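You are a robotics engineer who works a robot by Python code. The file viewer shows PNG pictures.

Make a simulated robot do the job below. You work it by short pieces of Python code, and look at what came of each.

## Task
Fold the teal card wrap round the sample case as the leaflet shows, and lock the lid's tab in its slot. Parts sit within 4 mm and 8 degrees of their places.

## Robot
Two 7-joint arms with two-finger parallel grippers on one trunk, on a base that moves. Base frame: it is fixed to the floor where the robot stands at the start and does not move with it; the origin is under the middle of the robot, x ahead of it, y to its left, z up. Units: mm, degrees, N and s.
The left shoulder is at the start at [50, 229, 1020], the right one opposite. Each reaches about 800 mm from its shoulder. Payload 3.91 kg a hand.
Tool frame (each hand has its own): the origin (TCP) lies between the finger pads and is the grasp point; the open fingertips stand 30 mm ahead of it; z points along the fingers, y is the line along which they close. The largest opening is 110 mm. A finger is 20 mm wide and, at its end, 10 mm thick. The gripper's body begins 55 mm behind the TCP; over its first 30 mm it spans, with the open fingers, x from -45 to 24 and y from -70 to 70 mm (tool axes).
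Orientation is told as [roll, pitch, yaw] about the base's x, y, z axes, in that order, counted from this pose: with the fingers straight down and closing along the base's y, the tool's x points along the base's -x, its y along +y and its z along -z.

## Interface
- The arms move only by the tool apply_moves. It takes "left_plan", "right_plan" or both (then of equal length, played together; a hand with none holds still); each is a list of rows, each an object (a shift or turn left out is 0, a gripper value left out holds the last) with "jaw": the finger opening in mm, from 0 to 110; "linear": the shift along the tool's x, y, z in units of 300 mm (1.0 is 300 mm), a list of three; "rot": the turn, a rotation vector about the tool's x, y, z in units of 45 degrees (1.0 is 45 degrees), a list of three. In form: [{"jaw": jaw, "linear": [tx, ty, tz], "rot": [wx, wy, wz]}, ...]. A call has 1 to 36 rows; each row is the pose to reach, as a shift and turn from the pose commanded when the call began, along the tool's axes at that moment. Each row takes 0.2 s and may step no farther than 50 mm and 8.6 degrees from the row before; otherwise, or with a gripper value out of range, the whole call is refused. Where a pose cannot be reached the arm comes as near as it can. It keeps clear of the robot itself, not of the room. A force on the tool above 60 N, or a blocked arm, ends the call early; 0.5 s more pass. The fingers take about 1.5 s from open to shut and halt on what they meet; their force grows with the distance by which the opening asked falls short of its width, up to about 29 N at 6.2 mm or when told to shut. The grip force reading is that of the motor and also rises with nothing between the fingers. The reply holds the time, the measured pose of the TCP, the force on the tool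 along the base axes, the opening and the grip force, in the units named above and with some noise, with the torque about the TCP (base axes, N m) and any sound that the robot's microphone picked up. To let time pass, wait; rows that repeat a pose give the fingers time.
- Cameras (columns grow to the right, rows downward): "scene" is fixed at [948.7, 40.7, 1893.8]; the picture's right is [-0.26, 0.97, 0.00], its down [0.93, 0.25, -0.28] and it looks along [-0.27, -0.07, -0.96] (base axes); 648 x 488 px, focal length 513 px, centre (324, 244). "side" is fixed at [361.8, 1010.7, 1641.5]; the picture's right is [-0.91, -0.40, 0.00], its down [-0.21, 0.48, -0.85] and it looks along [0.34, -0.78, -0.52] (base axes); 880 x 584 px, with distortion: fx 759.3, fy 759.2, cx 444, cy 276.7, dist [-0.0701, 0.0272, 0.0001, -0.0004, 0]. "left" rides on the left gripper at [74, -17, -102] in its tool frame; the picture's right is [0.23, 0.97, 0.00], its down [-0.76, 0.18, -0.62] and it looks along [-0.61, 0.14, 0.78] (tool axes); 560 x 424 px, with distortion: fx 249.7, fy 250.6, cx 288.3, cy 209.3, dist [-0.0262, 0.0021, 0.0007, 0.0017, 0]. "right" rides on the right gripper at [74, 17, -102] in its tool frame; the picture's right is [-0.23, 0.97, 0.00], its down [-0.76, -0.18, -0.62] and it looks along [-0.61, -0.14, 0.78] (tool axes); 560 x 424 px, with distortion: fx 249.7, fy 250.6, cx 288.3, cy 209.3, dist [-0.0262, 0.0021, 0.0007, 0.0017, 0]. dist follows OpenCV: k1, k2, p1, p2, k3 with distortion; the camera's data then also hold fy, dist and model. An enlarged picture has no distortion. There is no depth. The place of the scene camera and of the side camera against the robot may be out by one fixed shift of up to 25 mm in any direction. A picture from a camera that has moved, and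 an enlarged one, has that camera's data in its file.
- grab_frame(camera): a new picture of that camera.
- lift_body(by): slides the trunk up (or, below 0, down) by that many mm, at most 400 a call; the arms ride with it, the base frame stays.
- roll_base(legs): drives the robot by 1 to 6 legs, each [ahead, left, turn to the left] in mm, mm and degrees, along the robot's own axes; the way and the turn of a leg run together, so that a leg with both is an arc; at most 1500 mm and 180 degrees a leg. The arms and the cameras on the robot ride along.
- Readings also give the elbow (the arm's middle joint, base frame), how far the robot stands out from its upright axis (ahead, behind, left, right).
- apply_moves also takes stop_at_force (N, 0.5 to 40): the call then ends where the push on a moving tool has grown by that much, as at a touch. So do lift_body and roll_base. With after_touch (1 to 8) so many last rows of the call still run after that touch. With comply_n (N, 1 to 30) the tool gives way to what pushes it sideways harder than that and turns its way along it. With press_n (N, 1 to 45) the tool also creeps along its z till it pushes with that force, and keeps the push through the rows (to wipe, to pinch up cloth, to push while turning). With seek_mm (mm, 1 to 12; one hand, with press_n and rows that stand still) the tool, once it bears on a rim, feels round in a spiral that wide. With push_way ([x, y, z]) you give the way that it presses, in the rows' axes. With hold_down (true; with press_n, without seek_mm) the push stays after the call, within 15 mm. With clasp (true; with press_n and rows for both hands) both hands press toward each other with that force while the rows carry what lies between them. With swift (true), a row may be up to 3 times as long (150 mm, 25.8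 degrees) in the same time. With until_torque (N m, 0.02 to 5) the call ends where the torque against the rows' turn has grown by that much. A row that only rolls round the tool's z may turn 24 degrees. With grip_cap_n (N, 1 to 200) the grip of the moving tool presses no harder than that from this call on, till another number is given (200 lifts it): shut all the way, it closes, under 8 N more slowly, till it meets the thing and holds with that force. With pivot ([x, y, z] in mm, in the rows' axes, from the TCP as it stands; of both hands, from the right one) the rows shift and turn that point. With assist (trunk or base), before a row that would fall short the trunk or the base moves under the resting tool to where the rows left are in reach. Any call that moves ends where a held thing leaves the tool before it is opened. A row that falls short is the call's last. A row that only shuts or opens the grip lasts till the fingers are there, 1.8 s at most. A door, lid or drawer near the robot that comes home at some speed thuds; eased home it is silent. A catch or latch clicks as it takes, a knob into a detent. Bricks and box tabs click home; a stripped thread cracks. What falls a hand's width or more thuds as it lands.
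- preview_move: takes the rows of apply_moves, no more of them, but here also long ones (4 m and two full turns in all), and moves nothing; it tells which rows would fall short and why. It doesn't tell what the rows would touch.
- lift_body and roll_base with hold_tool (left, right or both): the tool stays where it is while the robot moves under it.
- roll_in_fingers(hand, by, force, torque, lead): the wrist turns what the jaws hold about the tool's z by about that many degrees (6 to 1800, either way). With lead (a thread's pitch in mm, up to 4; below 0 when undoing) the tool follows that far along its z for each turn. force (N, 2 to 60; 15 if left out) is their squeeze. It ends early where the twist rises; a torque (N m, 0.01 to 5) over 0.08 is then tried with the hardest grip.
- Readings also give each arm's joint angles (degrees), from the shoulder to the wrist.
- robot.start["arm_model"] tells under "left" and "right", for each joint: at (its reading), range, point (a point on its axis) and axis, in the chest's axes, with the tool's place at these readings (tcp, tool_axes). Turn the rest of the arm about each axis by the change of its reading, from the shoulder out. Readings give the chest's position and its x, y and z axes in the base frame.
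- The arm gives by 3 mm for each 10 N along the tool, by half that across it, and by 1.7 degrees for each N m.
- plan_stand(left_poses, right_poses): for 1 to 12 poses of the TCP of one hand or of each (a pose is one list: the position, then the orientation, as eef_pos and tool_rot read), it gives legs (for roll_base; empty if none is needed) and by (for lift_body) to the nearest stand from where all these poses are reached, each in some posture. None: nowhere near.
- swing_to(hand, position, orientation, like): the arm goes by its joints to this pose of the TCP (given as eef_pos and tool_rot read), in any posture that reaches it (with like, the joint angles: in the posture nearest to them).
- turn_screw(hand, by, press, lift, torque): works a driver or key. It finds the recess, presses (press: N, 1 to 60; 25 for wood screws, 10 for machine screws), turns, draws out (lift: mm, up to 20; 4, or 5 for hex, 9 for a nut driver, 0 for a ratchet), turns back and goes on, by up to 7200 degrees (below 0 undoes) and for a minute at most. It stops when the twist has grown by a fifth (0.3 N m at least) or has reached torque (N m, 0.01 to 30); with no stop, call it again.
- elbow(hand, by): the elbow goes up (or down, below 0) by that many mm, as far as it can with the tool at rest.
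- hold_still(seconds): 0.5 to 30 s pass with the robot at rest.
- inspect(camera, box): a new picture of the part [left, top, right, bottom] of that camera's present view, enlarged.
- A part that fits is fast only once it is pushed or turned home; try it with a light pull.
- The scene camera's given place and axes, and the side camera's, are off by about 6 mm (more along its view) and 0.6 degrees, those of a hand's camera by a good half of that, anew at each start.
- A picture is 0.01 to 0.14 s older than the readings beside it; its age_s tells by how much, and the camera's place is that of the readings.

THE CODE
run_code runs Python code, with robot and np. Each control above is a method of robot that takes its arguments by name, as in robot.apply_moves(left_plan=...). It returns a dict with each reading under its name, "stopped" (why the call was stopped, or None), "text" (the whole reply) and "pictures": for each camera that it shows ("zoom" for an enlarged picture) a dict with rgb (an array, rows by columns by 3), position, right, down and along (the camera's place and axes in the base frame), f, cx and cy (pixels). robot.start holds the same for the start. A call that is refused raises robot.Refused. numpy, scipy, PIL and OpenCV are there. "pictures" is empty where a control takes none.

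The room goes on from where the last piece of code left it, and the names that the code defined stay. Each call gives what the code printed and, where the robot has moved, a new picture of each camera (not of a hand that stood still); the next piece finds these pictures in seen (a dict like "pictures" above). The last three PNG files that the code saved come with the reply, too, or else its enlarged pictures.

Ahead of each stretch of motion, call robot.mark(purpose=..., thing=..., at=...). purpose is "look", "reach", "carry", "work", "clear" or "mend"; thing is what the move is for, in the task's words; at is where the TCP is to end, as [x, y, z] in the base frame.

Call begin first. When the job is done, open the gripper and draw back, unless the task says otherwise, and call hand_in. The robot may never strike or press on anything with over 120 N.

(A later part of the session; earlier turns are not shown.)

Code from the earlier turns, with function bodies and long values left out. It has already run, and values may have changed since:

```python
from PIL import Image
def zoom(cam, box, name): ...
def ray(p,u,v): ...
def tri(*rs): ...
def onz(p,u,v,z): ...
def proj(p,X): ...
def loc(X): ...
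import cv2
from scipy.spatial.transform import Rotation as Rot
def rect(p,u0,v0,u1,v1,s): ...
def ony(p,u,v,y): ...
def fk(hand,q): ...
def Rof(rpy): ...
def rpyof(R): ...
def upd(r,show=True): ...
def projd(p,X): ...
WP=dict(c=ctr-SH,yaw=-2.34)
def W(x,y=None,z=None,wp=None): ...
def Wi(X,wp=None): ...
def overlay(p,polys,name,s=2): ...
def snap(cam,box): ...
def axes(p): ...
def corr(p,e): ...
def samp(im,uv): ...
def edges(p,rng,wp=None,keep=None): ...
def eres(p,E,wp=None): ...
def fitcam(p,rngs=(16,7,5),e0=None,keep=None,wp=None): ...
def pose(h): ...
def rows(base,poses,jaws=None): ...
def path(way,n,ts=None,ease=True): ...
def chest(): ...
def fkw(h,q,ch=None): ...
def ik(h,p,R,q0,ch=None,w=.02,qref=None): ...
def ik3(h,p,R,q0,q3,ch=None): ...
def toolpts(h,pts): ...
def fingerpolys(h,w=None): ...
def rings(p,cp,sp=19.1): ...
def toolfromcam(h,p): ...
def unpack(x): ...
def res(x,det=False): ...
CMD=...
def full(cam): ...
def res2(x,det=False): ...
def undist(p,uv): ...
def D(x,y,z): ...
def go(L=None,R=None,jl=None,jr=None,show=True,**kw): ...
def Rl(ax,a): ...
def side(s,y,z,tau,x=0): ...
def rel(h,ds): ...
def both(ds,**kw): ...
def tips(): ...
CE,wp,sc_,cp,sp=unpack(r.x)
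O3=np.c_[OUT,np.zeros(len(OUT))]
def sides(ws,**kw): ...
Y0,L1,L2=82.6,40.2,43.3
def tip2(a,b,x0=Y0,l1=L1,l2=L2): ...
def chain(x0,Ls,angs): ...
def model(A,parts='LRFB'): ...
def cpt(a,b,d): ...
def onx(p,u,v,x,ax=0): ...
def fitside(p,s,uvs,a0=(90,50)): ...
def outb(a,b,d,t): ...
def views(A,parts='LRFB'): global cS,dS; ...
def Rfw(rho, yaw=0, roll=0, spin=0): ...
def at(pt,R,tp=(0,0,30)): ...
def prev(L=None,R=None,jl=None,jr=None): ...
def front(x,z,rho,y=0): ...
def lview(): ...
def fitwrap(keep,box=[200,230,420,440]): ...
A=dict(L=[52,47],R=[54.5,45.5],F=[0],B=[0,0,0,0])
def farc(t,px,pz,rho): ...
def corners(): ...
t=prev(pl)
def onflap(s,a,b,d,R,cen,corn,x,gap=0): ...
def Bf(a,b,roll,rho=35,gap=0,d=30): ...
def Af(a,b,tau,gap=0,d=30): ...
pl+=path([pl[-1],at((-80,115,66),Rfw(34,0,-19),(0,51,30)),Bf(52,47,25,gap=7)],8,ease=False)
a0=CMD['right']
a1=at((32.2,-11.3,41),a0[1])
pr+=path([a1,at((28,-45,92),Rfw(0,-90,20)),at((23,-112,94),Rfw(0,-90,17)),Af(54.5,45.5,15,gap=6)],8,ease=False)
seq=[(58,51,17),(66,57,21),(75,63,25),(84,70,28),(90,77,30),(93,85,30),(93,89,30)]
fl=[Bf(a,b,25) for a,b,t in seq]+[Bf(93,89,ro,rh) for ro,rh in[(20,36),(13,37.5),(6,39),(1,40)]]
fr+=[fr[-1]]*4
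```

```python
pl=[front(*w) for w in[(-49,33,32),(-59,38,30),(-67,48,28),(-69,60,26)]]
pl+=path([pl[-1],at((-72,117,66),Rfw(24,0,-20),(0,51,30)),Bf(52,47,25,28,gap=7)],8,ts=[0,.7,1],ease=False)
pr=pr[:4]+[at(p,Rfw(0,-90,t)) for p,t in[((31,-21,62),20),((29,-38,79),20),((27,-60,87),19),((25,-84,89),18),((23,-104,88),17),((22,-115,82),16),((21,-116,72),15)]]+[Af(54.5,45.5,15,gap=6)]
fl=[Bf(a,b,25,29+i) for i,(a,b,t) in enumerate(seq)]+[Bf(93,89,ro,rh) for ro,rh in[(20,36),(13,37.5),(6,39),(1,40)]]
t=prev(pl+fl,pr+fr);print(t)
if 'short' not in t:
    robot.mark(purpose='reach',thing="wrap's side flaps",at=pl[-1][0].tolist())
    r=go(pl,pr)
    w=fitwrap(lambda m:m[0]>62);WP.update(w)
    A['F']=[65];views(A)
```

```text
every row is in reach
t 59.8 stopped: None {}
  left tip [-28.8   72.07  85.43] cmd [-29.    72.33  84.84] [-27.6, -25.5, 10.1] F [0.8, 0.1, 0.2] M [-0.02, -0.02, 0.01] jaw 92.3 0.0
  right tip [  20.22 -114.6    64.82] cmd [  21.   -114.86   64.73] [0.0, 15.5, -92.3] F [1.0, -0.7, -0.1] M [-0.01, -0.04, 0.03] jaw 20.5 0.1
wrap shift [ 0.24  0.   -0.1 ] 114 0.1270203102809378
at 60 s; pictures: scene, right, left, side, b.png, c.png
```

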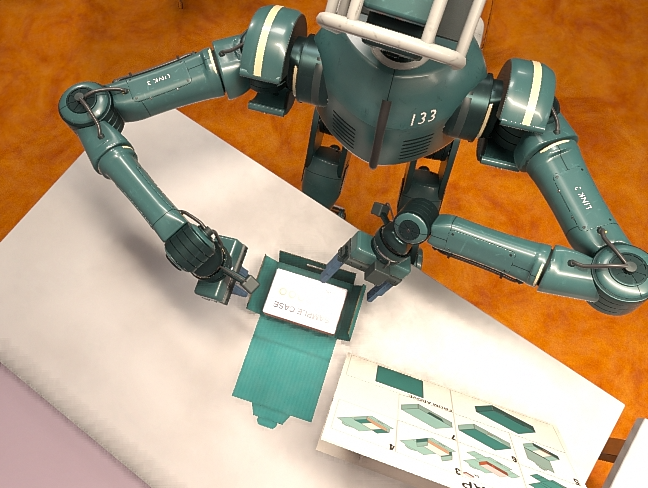

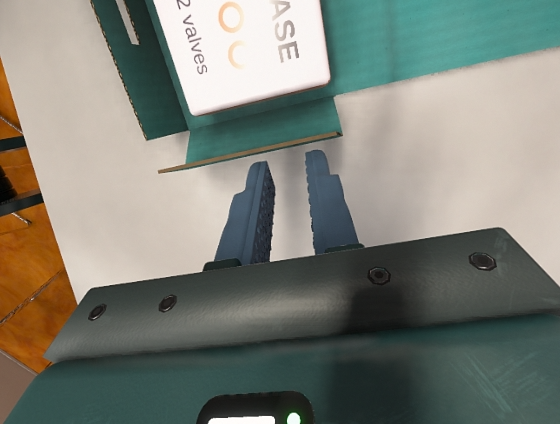

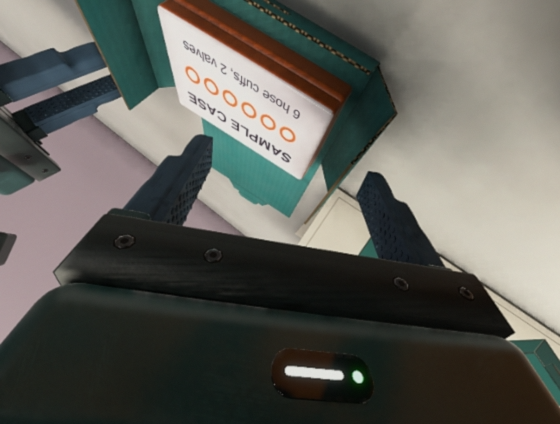

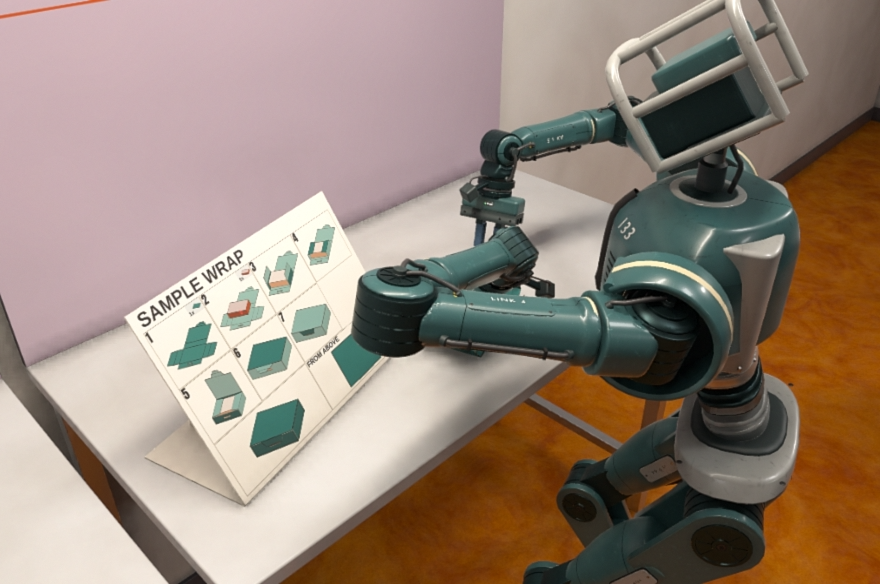

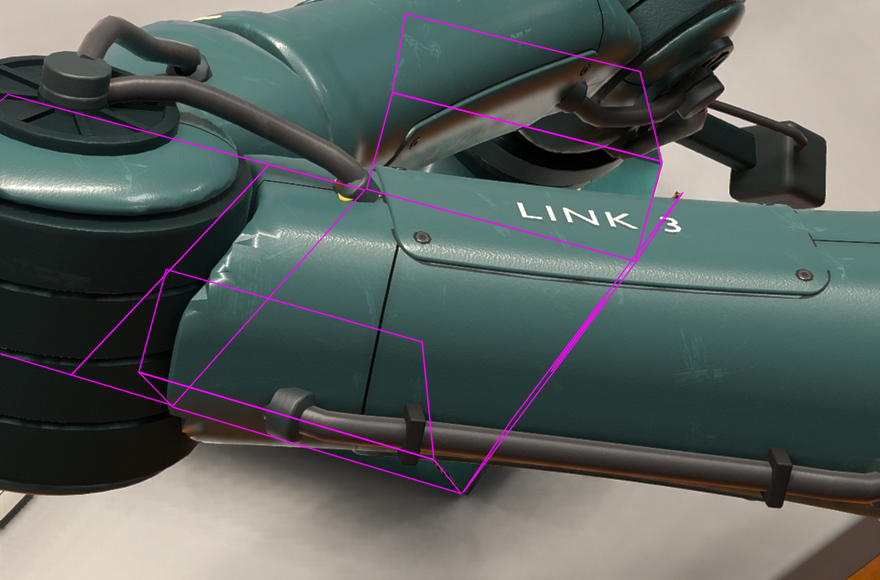

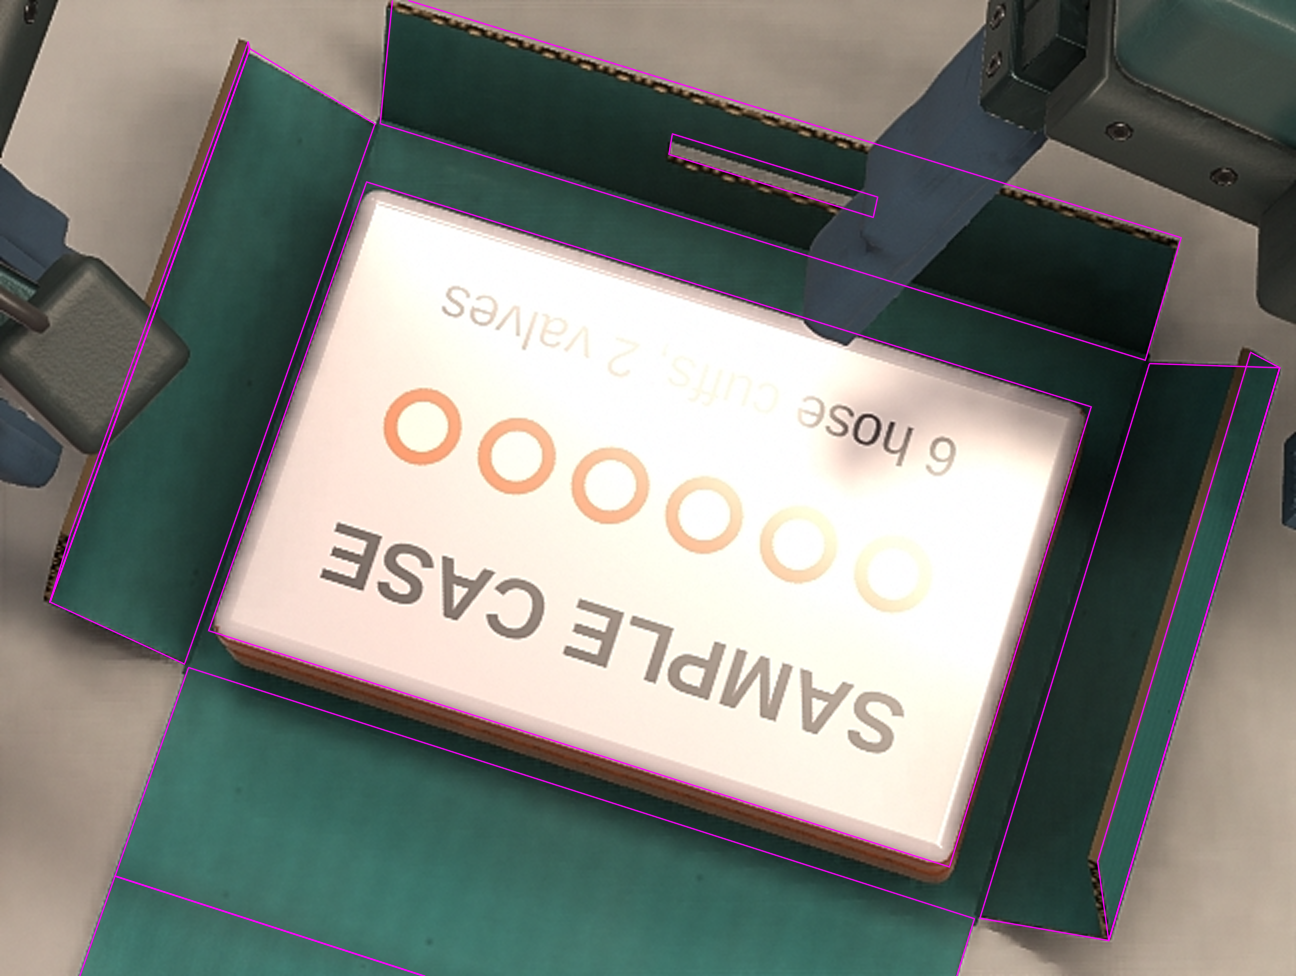

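```python
fl=[Bf(a,b,25,29+i) for i,(a,b,t) in enumerate(seq)]+[Bf(93,89,ro,rh) for ro,rh in[(20,36),(13,37.5),(6,39),(1,40)]]
fr=[Af(a,b,t) for a,b,t in seq];fr+=[fr[-1]]*4
robot.mark(purpose='work',thing="wrap's side flaps",at=fl[-1][0].tolist())
r=go(fl,fr)
w=fitwrap(lambda m:m[0]>62);WP.update(w)
A.update(L=[93,89],R=[93,89],F=[66]);views(A)
```

```text
t 62.5 stopped: None {}
  left tip [-30.73   1.51  48.29] cmd [-29.     0.76  47.16] [-1.4, -39.8, -1.5] F [-0.6, -0.3, 1.4] M [0.04, -0.03, 0.0] jaw 92.3 0.0
  right tip [ 20.36 -49.47  44.22] cmd [ 21.   -48.8   44.89] [-0.2, 29.9, -92.4] F [0.5, -1.1, 2.0] M [0.01, -0.04, -0.02] jaw 20.4 0.0
wrap shift [-0.01 -0.    0.  ] 114 0.13227523734842073
at 62 s; pictures: scene, right, left, side, b.png, c.png
```

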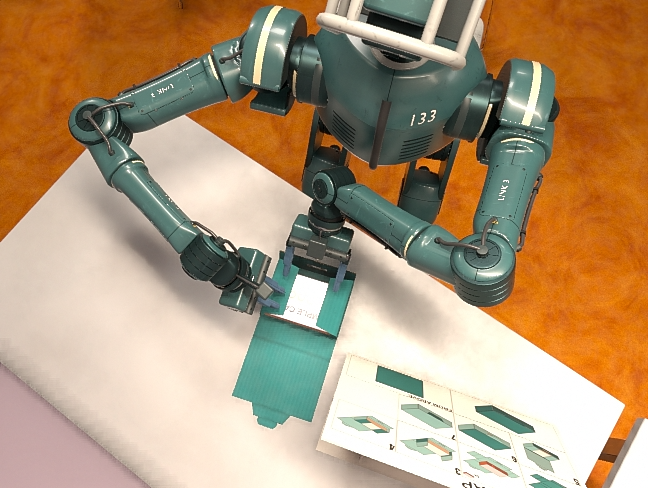

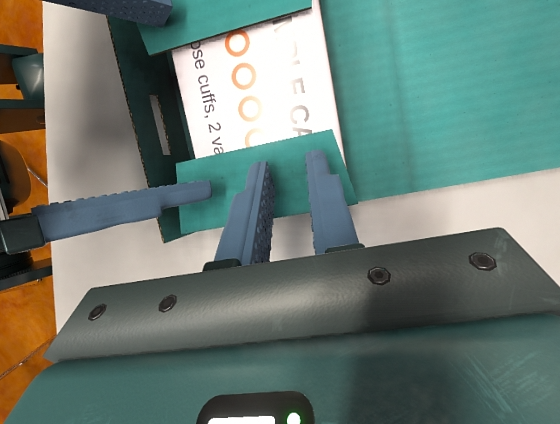

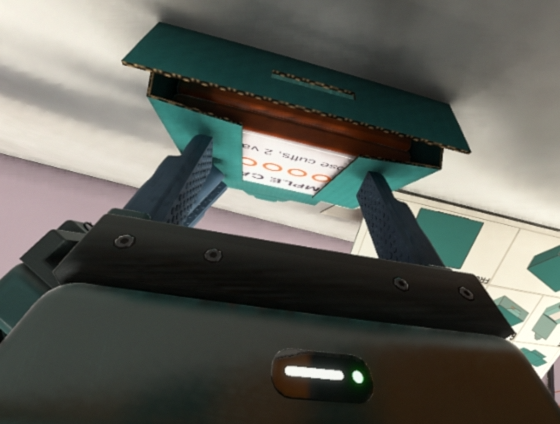

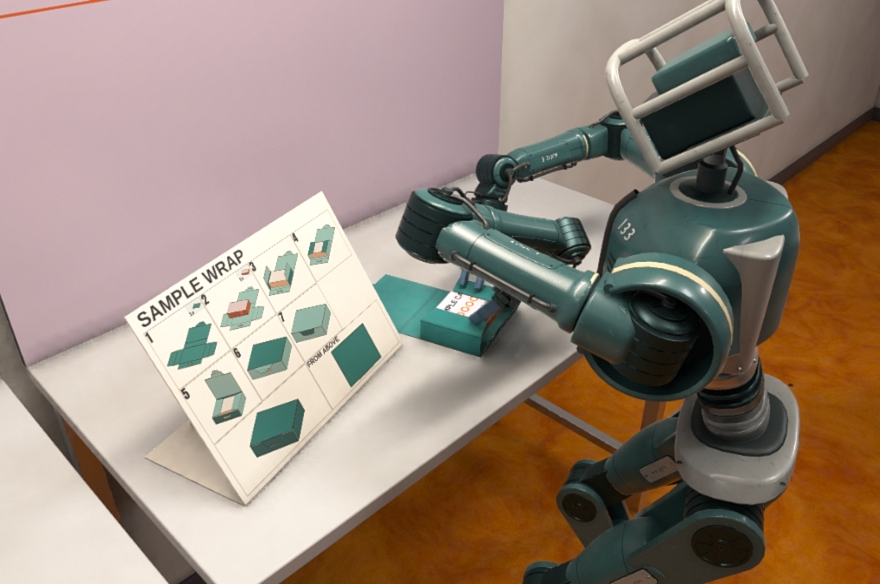

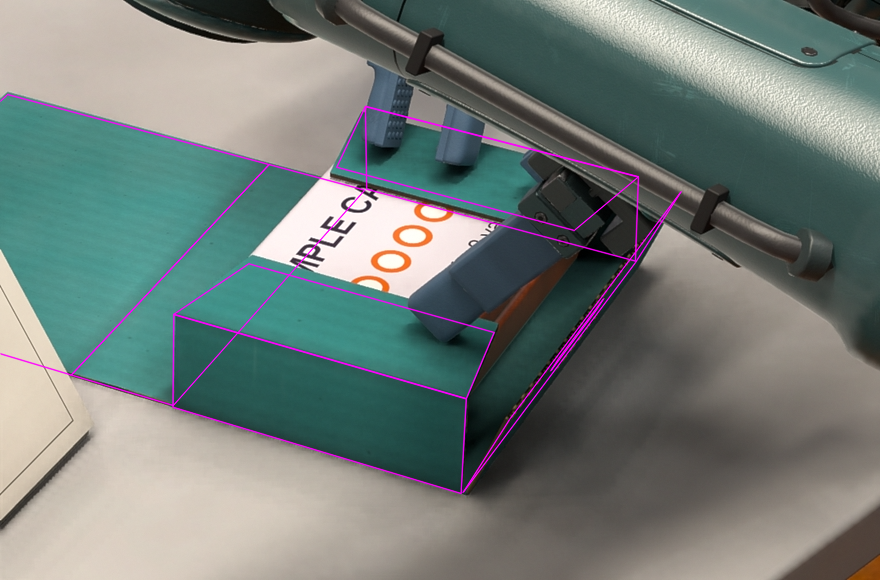

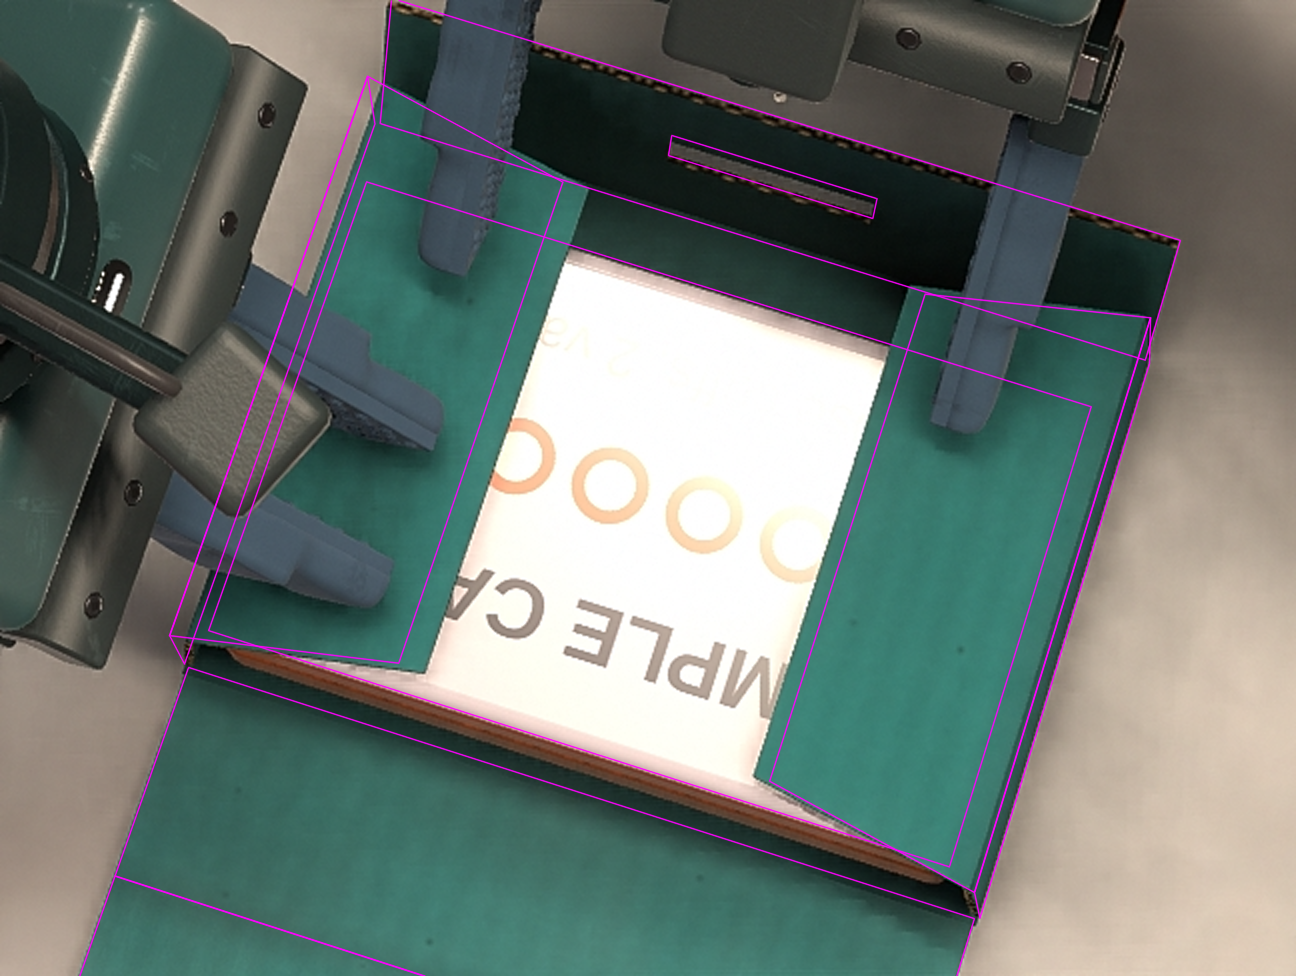

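```python
def back(x,z,rho=12,y=0): return at((x,y+.5,z+.8),Rfw(rho,-180),(-10,0,30))
n=15
pr=path([CMD['right'],at((35,-55,72),Rfw(1,-100,25)),at((190,-25,55),Rfw(8,-155,6)),back(263.5,12),back(263.5,1.5)],n,ts=[0,.17,.68,.93,1])
Rb=Rfw(40,0,0)
zs=[45.6,45.2,45,44.8,44.5,43,41,39,38]+[38]*(n-9)
pl=[at((-29,0,z),Rb) for z in zs];jl=[92,92,98,104]+[104]*(n-4)
jr=[20]*4+[16,12]+[12]*(n-6)
t=prev(pl,pr,jl,jr);print(t)
if 'short' not in t:
    robot.mark(purpose='reach',thing="lid's tab",at=pr[-1][0].tolist())
    r=go(pl,pr,jl,jr);print(r['right_joint angles'],r['chest position'])
    w=fitwrap(lambda m:m[0]>62);WP.update(w)
    A.update(L=[90,95],R=[90,95]);views(A)
    b=snap('right',[215,110,365,220]);overlay(corr(b,CE['right']),[W(O3[9:21])]+fingerpolys('right'),'a.png')
```

```text
every row is in reach
t 66.5 stopped: None {}
  left tip [-29.85  -1.46  44.35] cmd [-29.   0.  38.] [-0.1, -40.6, -2.3] F [0.3, 1.1, 16.8] M [0.08, -0.21, -0.02] jaw 104.1 0.1
  right tip [273.44   1.67   2.29] cmd [273.28   0.5    4.38] [0.1, 12.0, 177.7] F [0.4, 0.0, 0.6] M [-0.01, 0.0, 0.04] jaw 12.6 0.1
[87.1, -0.3, -98.1, 29.6, -91.1, 73.4, 33.5] [383.0, -0.1, 1119.8]
wrap shift [ 0.08 -0.08  0.06] 62 0.09838350804328966
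at 67 s; pictures: scene, right, left, side, b.png, c.png, a.png
```

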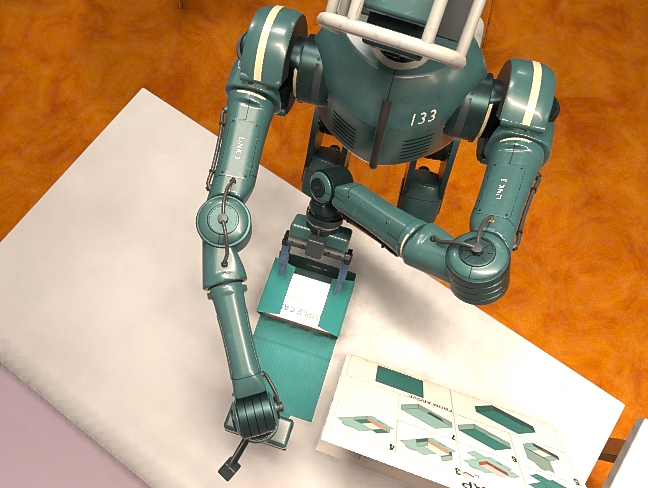

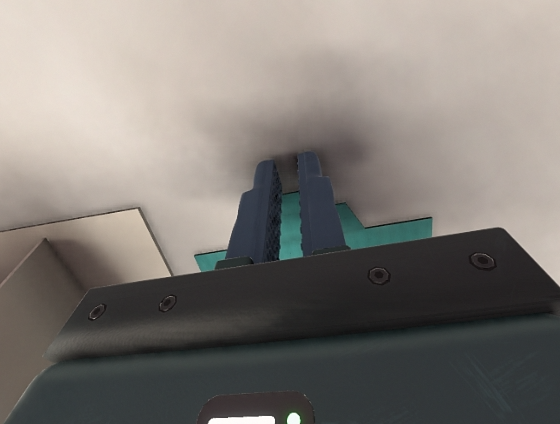

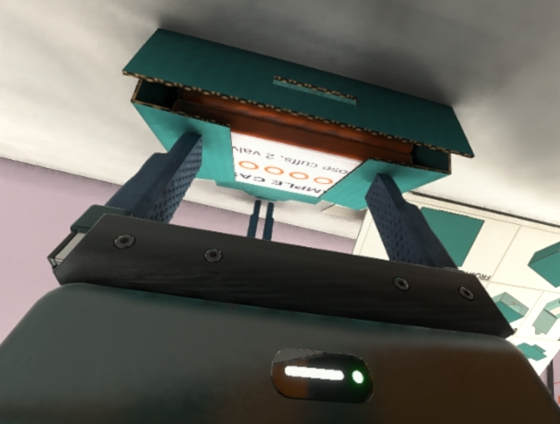

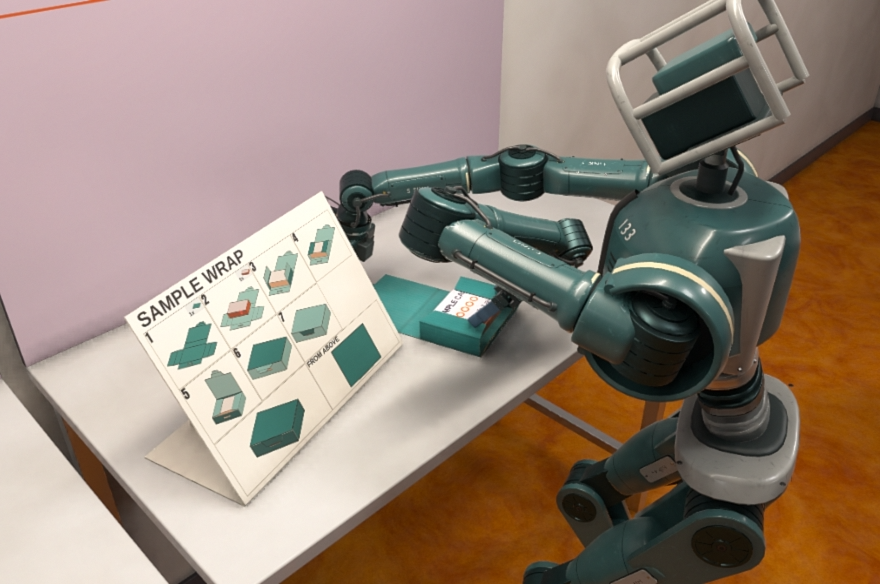

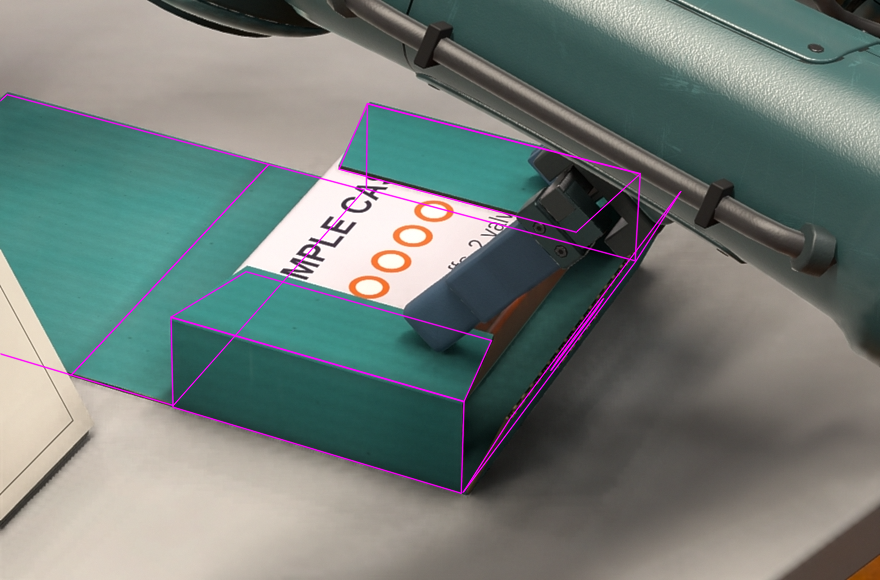

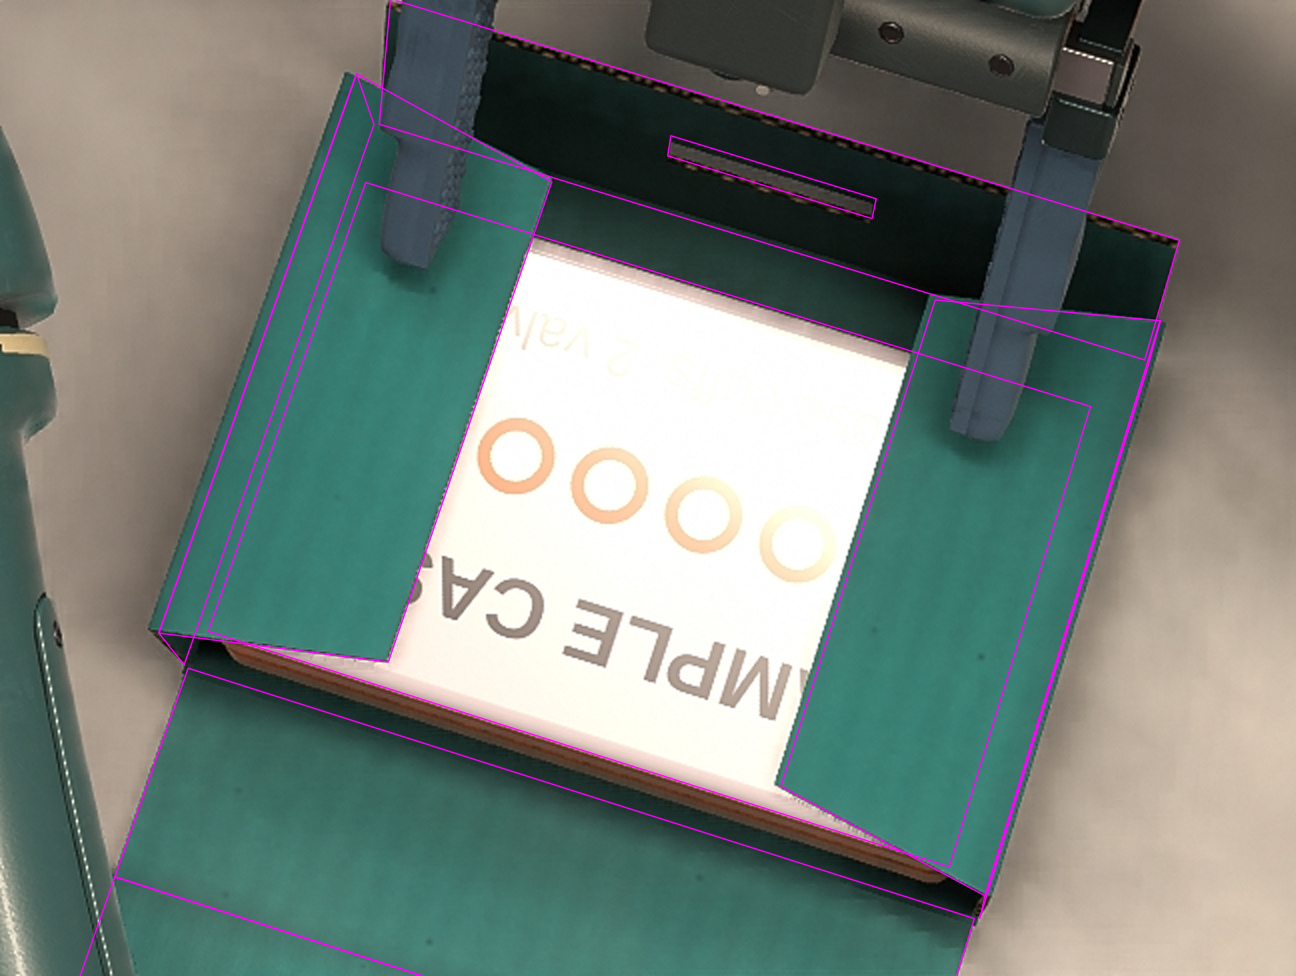

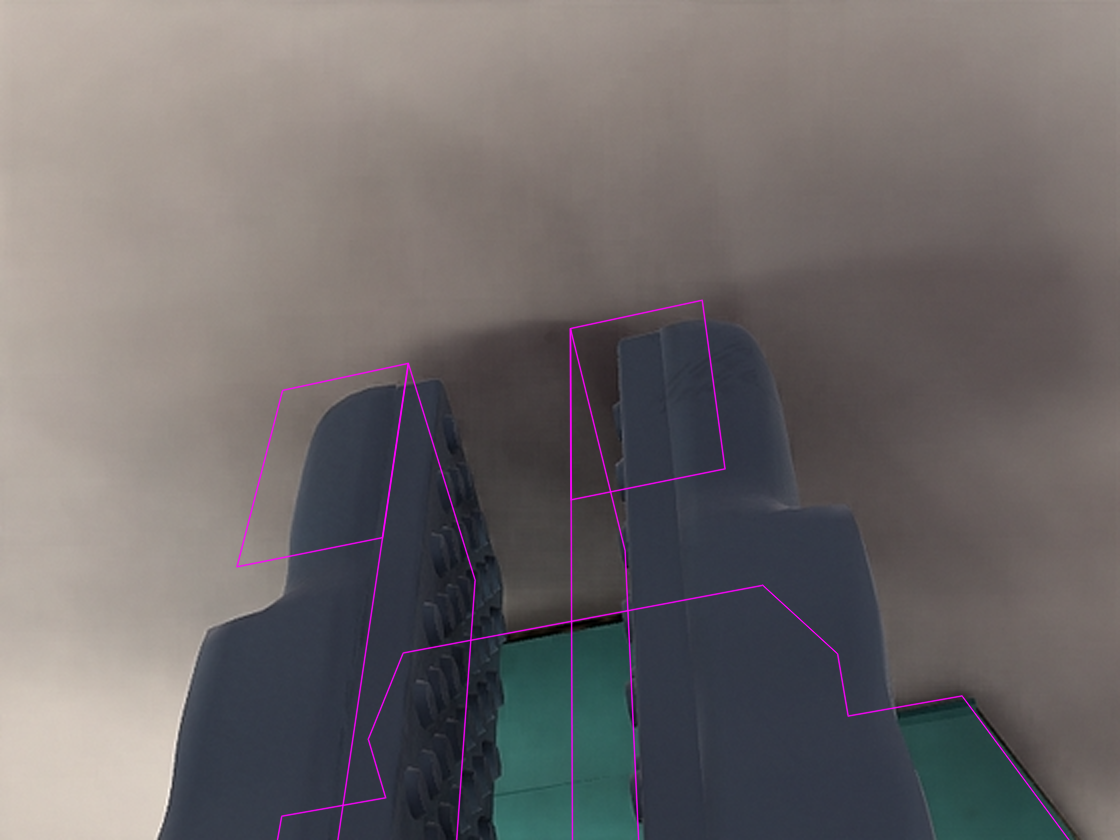

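```python
pr=[back(*w) for w in[(262.5,-1),(261.5,-2.4),(259,-2.8),(256.5,-2.8),(254.5,-2.8)]]
pl=[at((x,-.8,z),Rb) for x,z in[(-29,36),(-28.5,34),(-28,33),(-26.5,33),(-25.5,33)]]
robot.mark(purpose='work',thing="lid's tab",at=back(232,3)[0].tolist())
r=go(pl,pr)
def rview(box=[225,130,365,235]):
    b=snap('right',box);Image.fromarray(cv2.resize(np.uint8(255*(b['rgb']/255)**.7),None,fx=2,fy=2,interpolation=cv2.INTER_CUBIC)).save('a.png')
    d=snap('left',[225,180,305,230]);Image.fromarray(d['rgb']).save('b.png');return b,d
rview()
```

```text
t 67.8 stopped: None {}
  left tip [-29.98  -1.65  44.19] cmd [-25.5  -0.8  33. ] [-0.1, -40.7, -2.3] F [-7.3, 3.2, 30.1] M [0.17, -0.18, 0.04] jaw 104.3 0.3
  right tip [267.17   1.12   0.78] cmd [264.28   0.5    0.08] [0.2, 12.8, 177.7] F [11.7, 1.4, 1.0] M [0.02, -0.35, -0.06] jaw 12.6 0.1
at 68 s; pictures: scene, right, side, a.png, b.png
```

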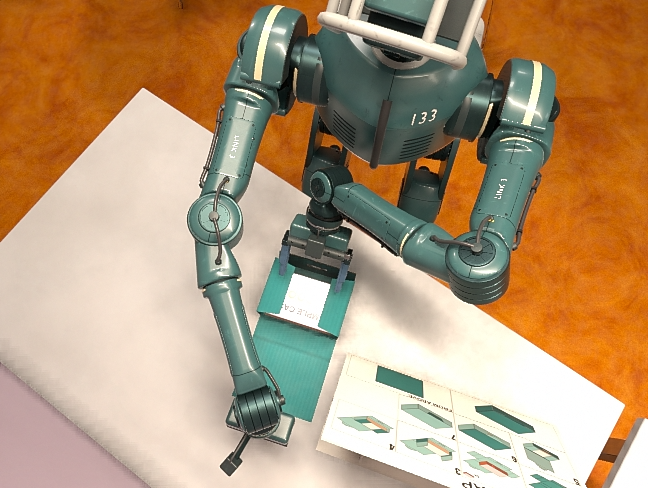

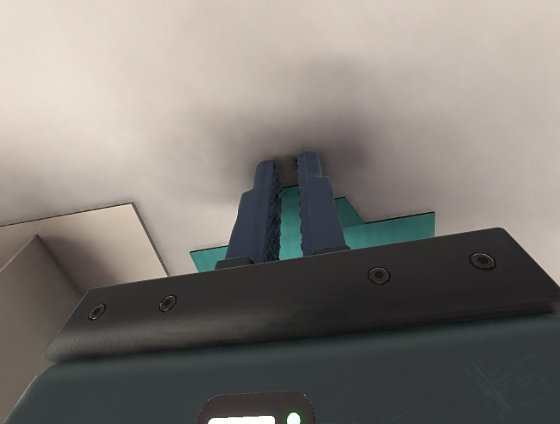

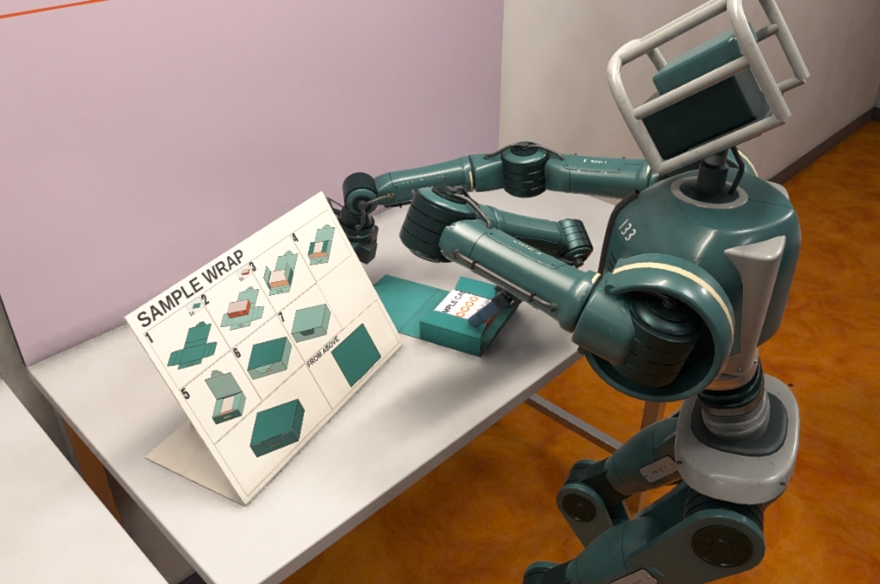

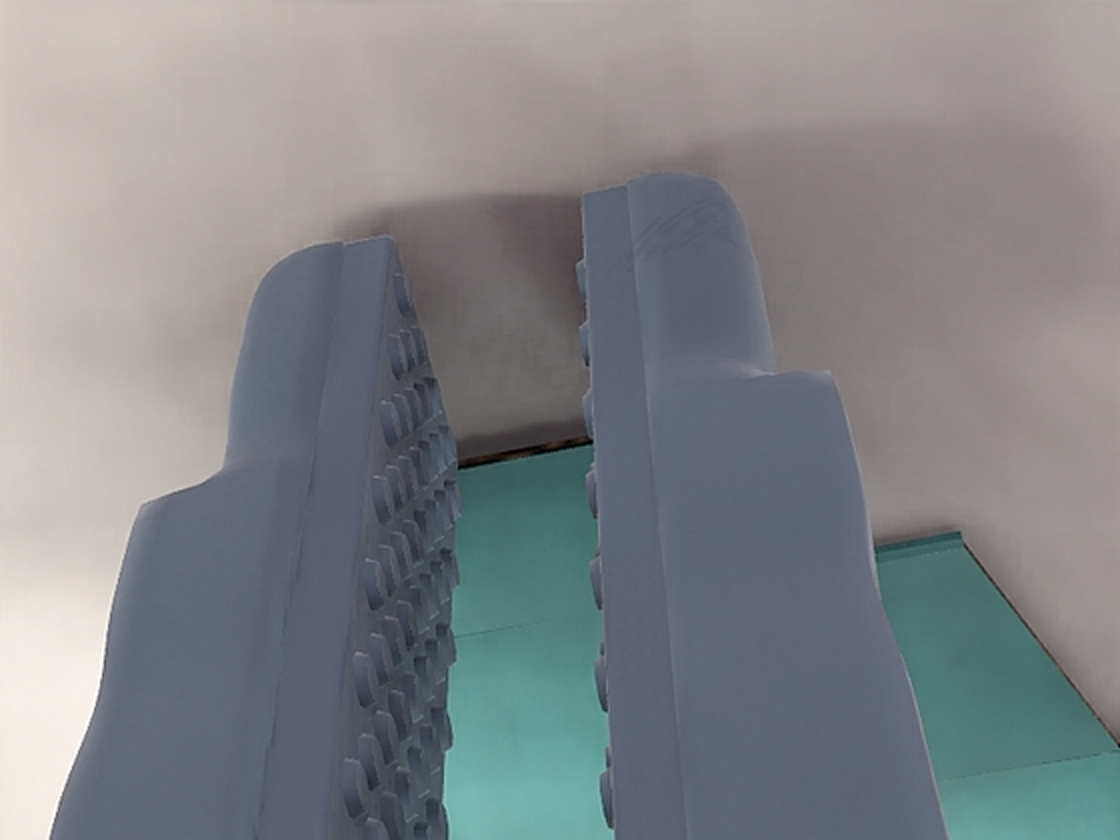

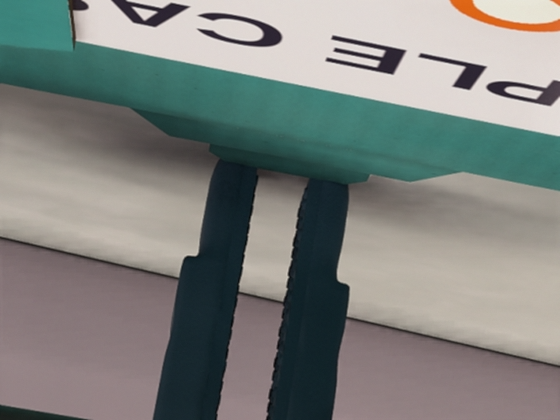

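```python
d=corr(snap('left',[185,165,345,235]),CE['left']);overlay(d,[W(O3[8:22])],'a.png')
b=corr(snap('right',[180,150,450,280]),CE['right']);overlay(b,[W(O3[9:21])],'b.png')
d=corr(snap('side',[355,255,465,345]),CE['side']);overlay(d,[W(O3[8:22])],'c.png',1)
```

```text
at 68 s; pictures: a.png, b.png, c.png
```

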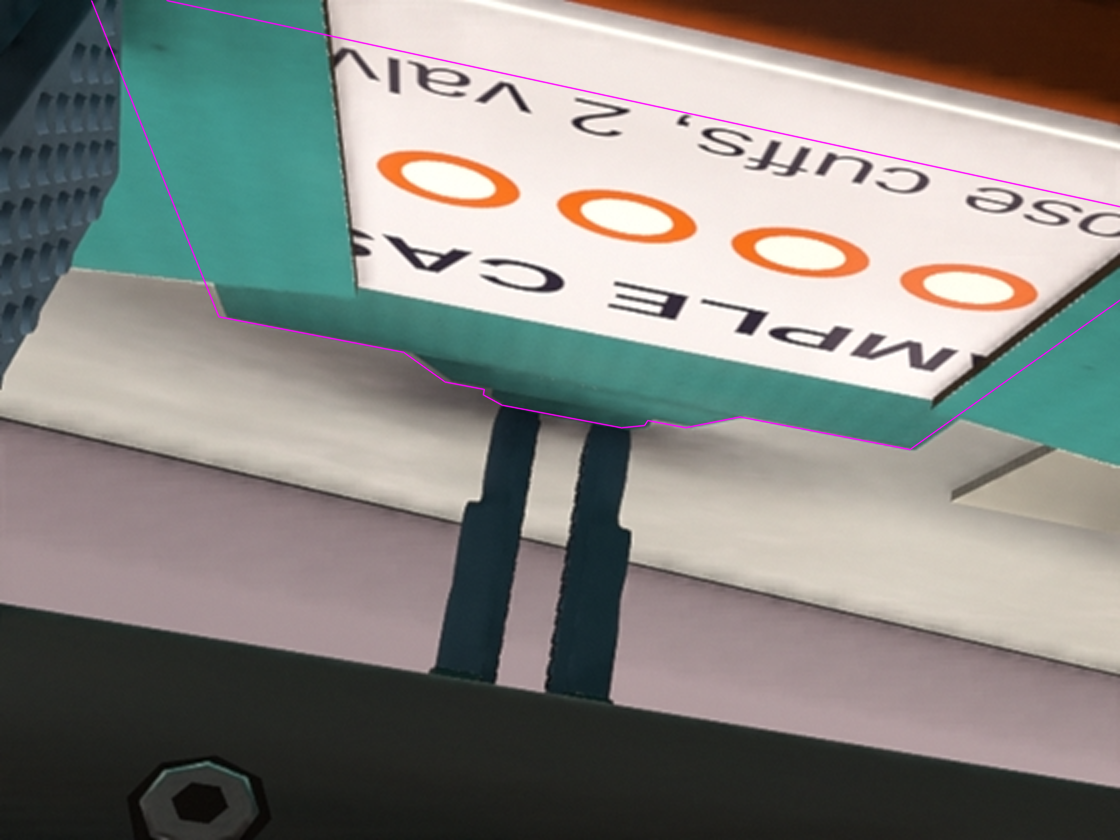

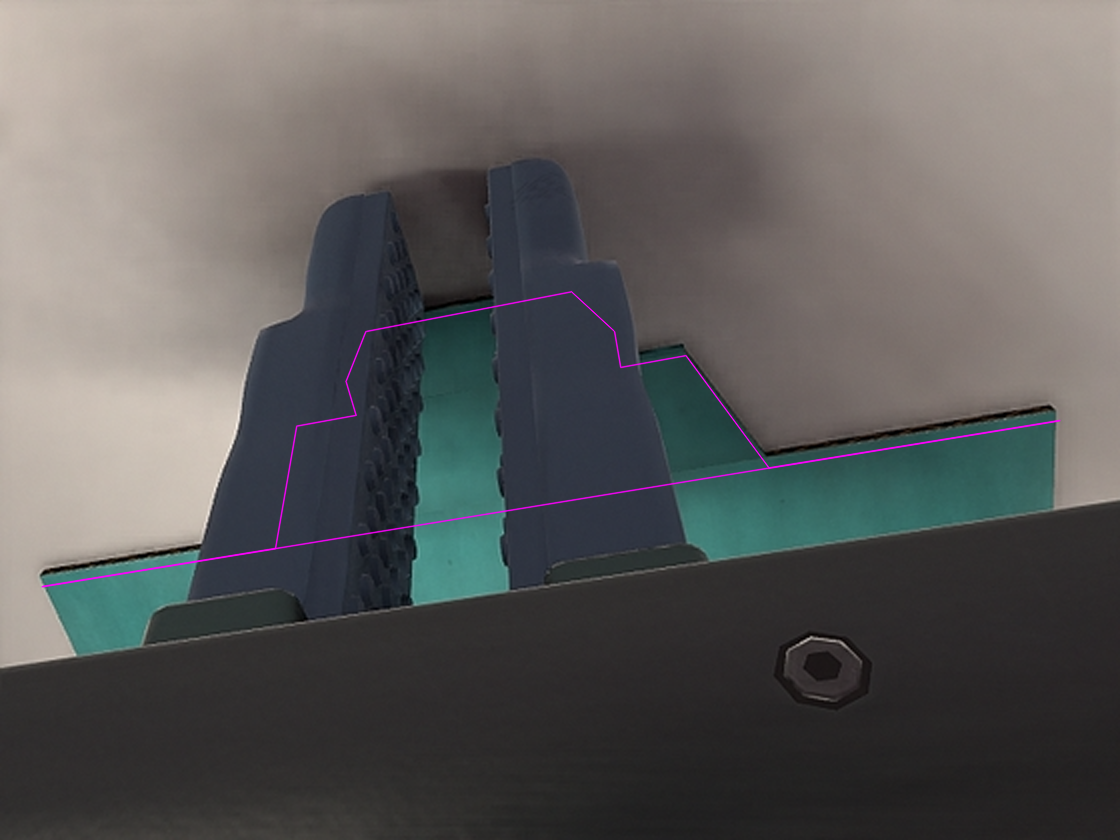

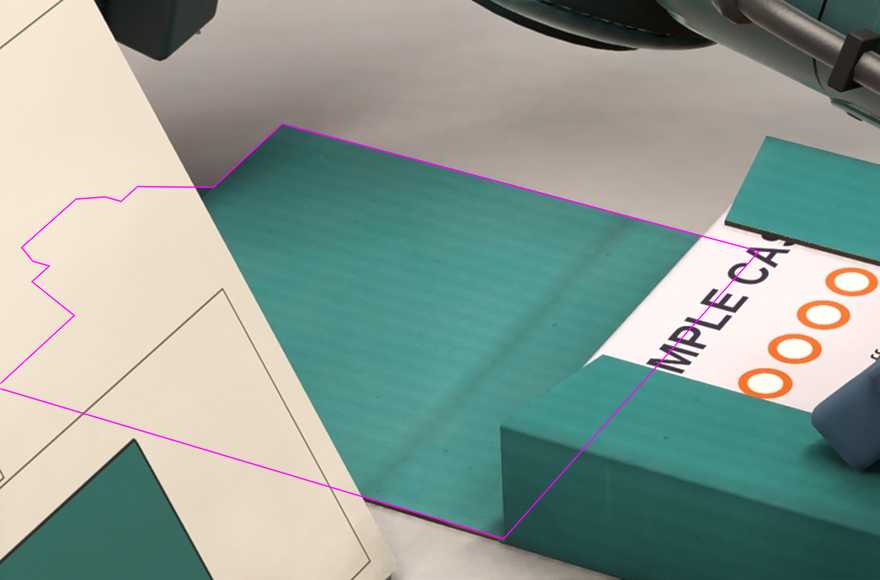

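```python
r=go(R=[back(*w) for w in[(253.4,-2),(253,0),(252.5,2),(251.5,3.6),(249.5,4.8)]]);rview()
```

```text
t 69.7 stopped: None {}
  left tip [-30.99  -1.5   44.79] cmd [-25.5  -0.8  33. ] [-0.1, -40.7, -2.3] F [-6.3, 2.4, 27.7] M [0.17, -0.14, 0.01] jaw 104.3 0.2
  right tip [259.38   1.74   6.5 ] cmd [259.28   0.5    7.68] [0.1, 12.1, 177.6] F [0.7, 1.1, 0.4] M [0.0, 0.02, 0.0] jaw 12.6 0.2
at 70 s; pictures: scene, right, side, a.png, b.png
```

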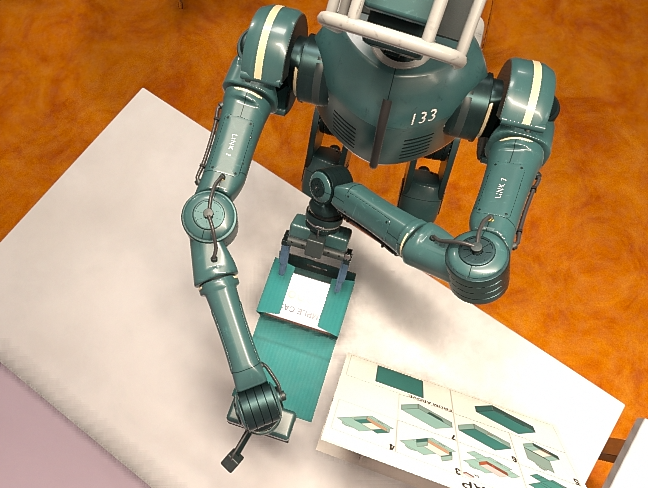

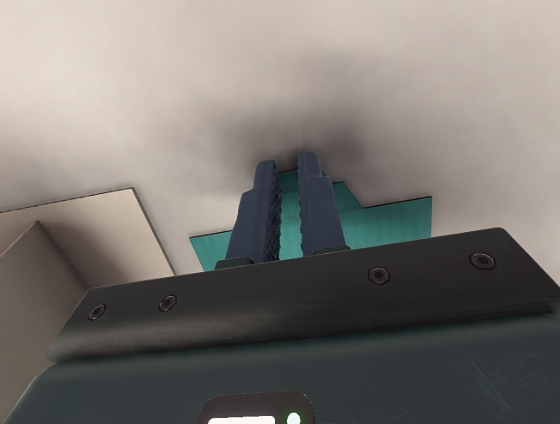

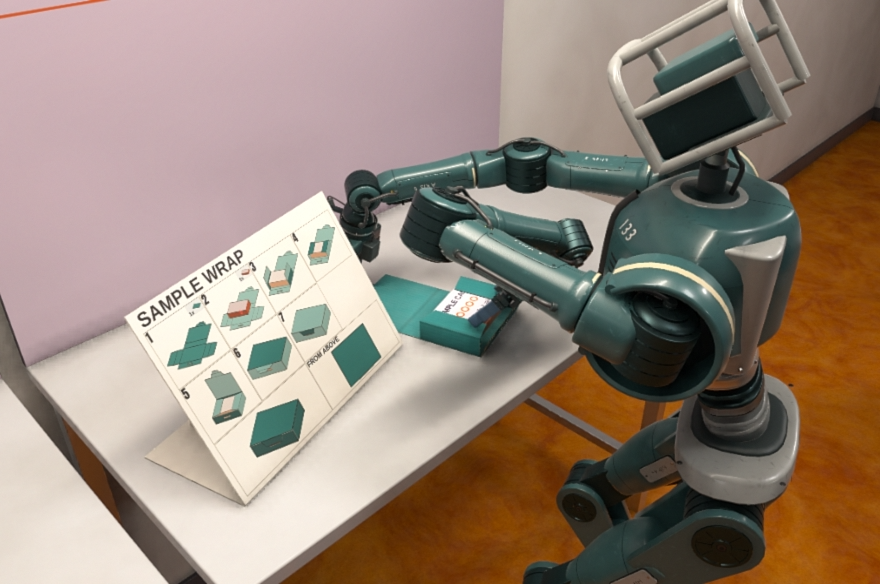

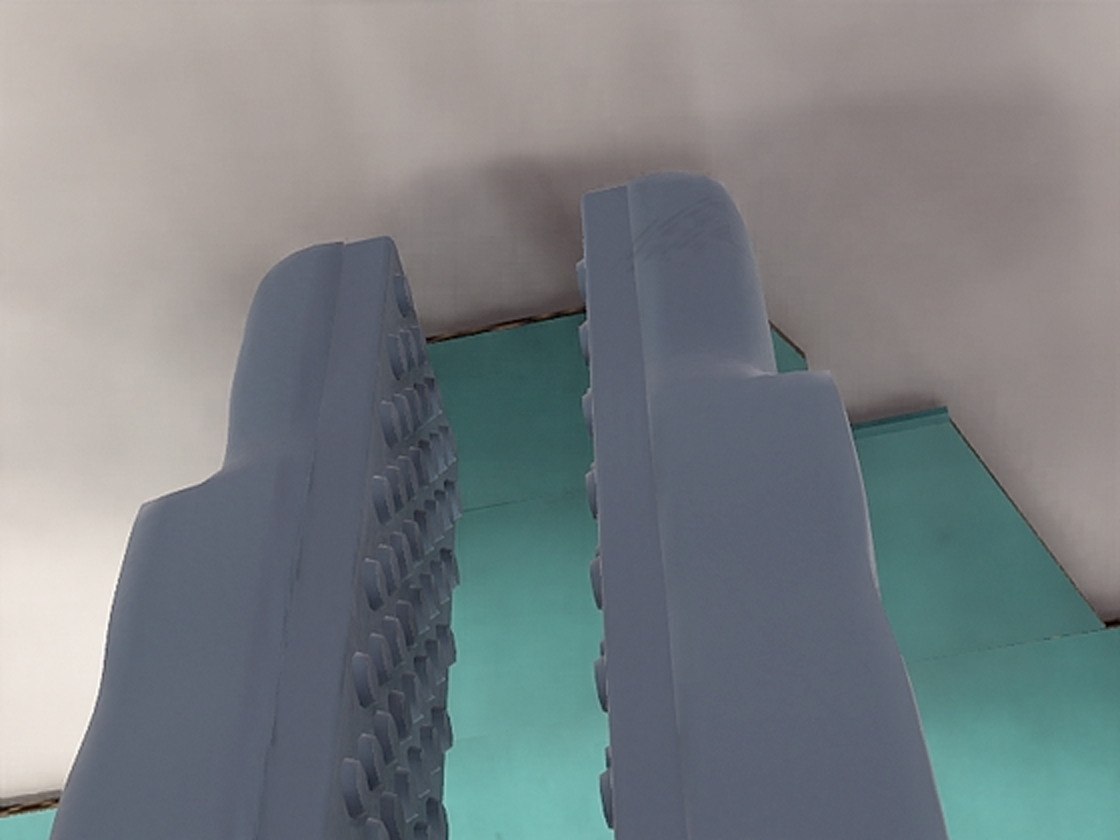

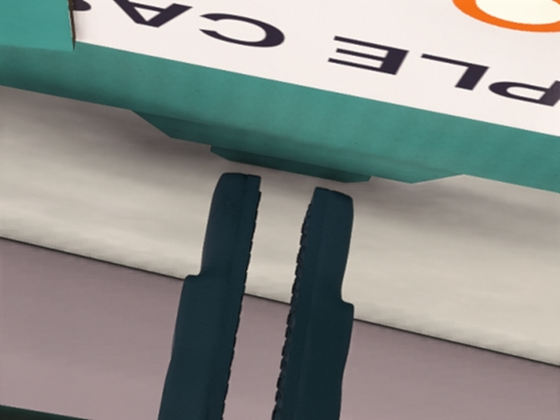

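```python
w=fitwrap(lambda m:62<m[0]<222);WP.update(w)
pr=[back(*w) for w in[(256,4.5,11.5),(260.5,2,11),(260.5,-3,10.5),(258,-4.5,10),(255,-4.8,9.5),(252.5,-4.8,9)]]
pl=[at((x,-1.2,z),Rb) for x,z in[(-25.5,32),(-25.5,31),(-25.5,30),(-25,29.5),(-24.5,29.5),(-24,29.5)]]
t=prev(pl,pr);print(t)
if 'short' not in t:
    robot.mark(purpose='mend',thing="lid's tab",at=pr[-1][0].tolist())
    r=go(pl,pr);rview();print(r['right_joint angles'])
```

```text
Traceback (most recent call last):
  File "code61", line 2, in <module>
    w=fitwrap(lambda m:62<m[0]<222);WP.update(w)
  File "code46", line 7, in fitwrap
    r=least_squares(lambda x:eres(c,E,mk(x)),np.zeros(3),loss='soft_l1',f_scale=.4);w=mk(r.x)
  File "code46", line 7, in <lambda>
    r=least_squares(lambda x:eres(c,E,mk(x)),np.zeros(3),loss='soft_l1',f_scale=.4);w=mk(r.x)
                             ~~~~^^^^^^^^^^^
  File "code15", line 40, in eres
    def eres(p,E,wp=None): return ((projd(p,W(E[:,:3],wp=wp))-E[:,3:5])*E[:,5:7]).sum(1)
                                              ~^^^^^^
IndexError: too many indices for array: array is 1-dimensional, but 2 were indexed
at 70 s; pictures: 214_zoom.png
```

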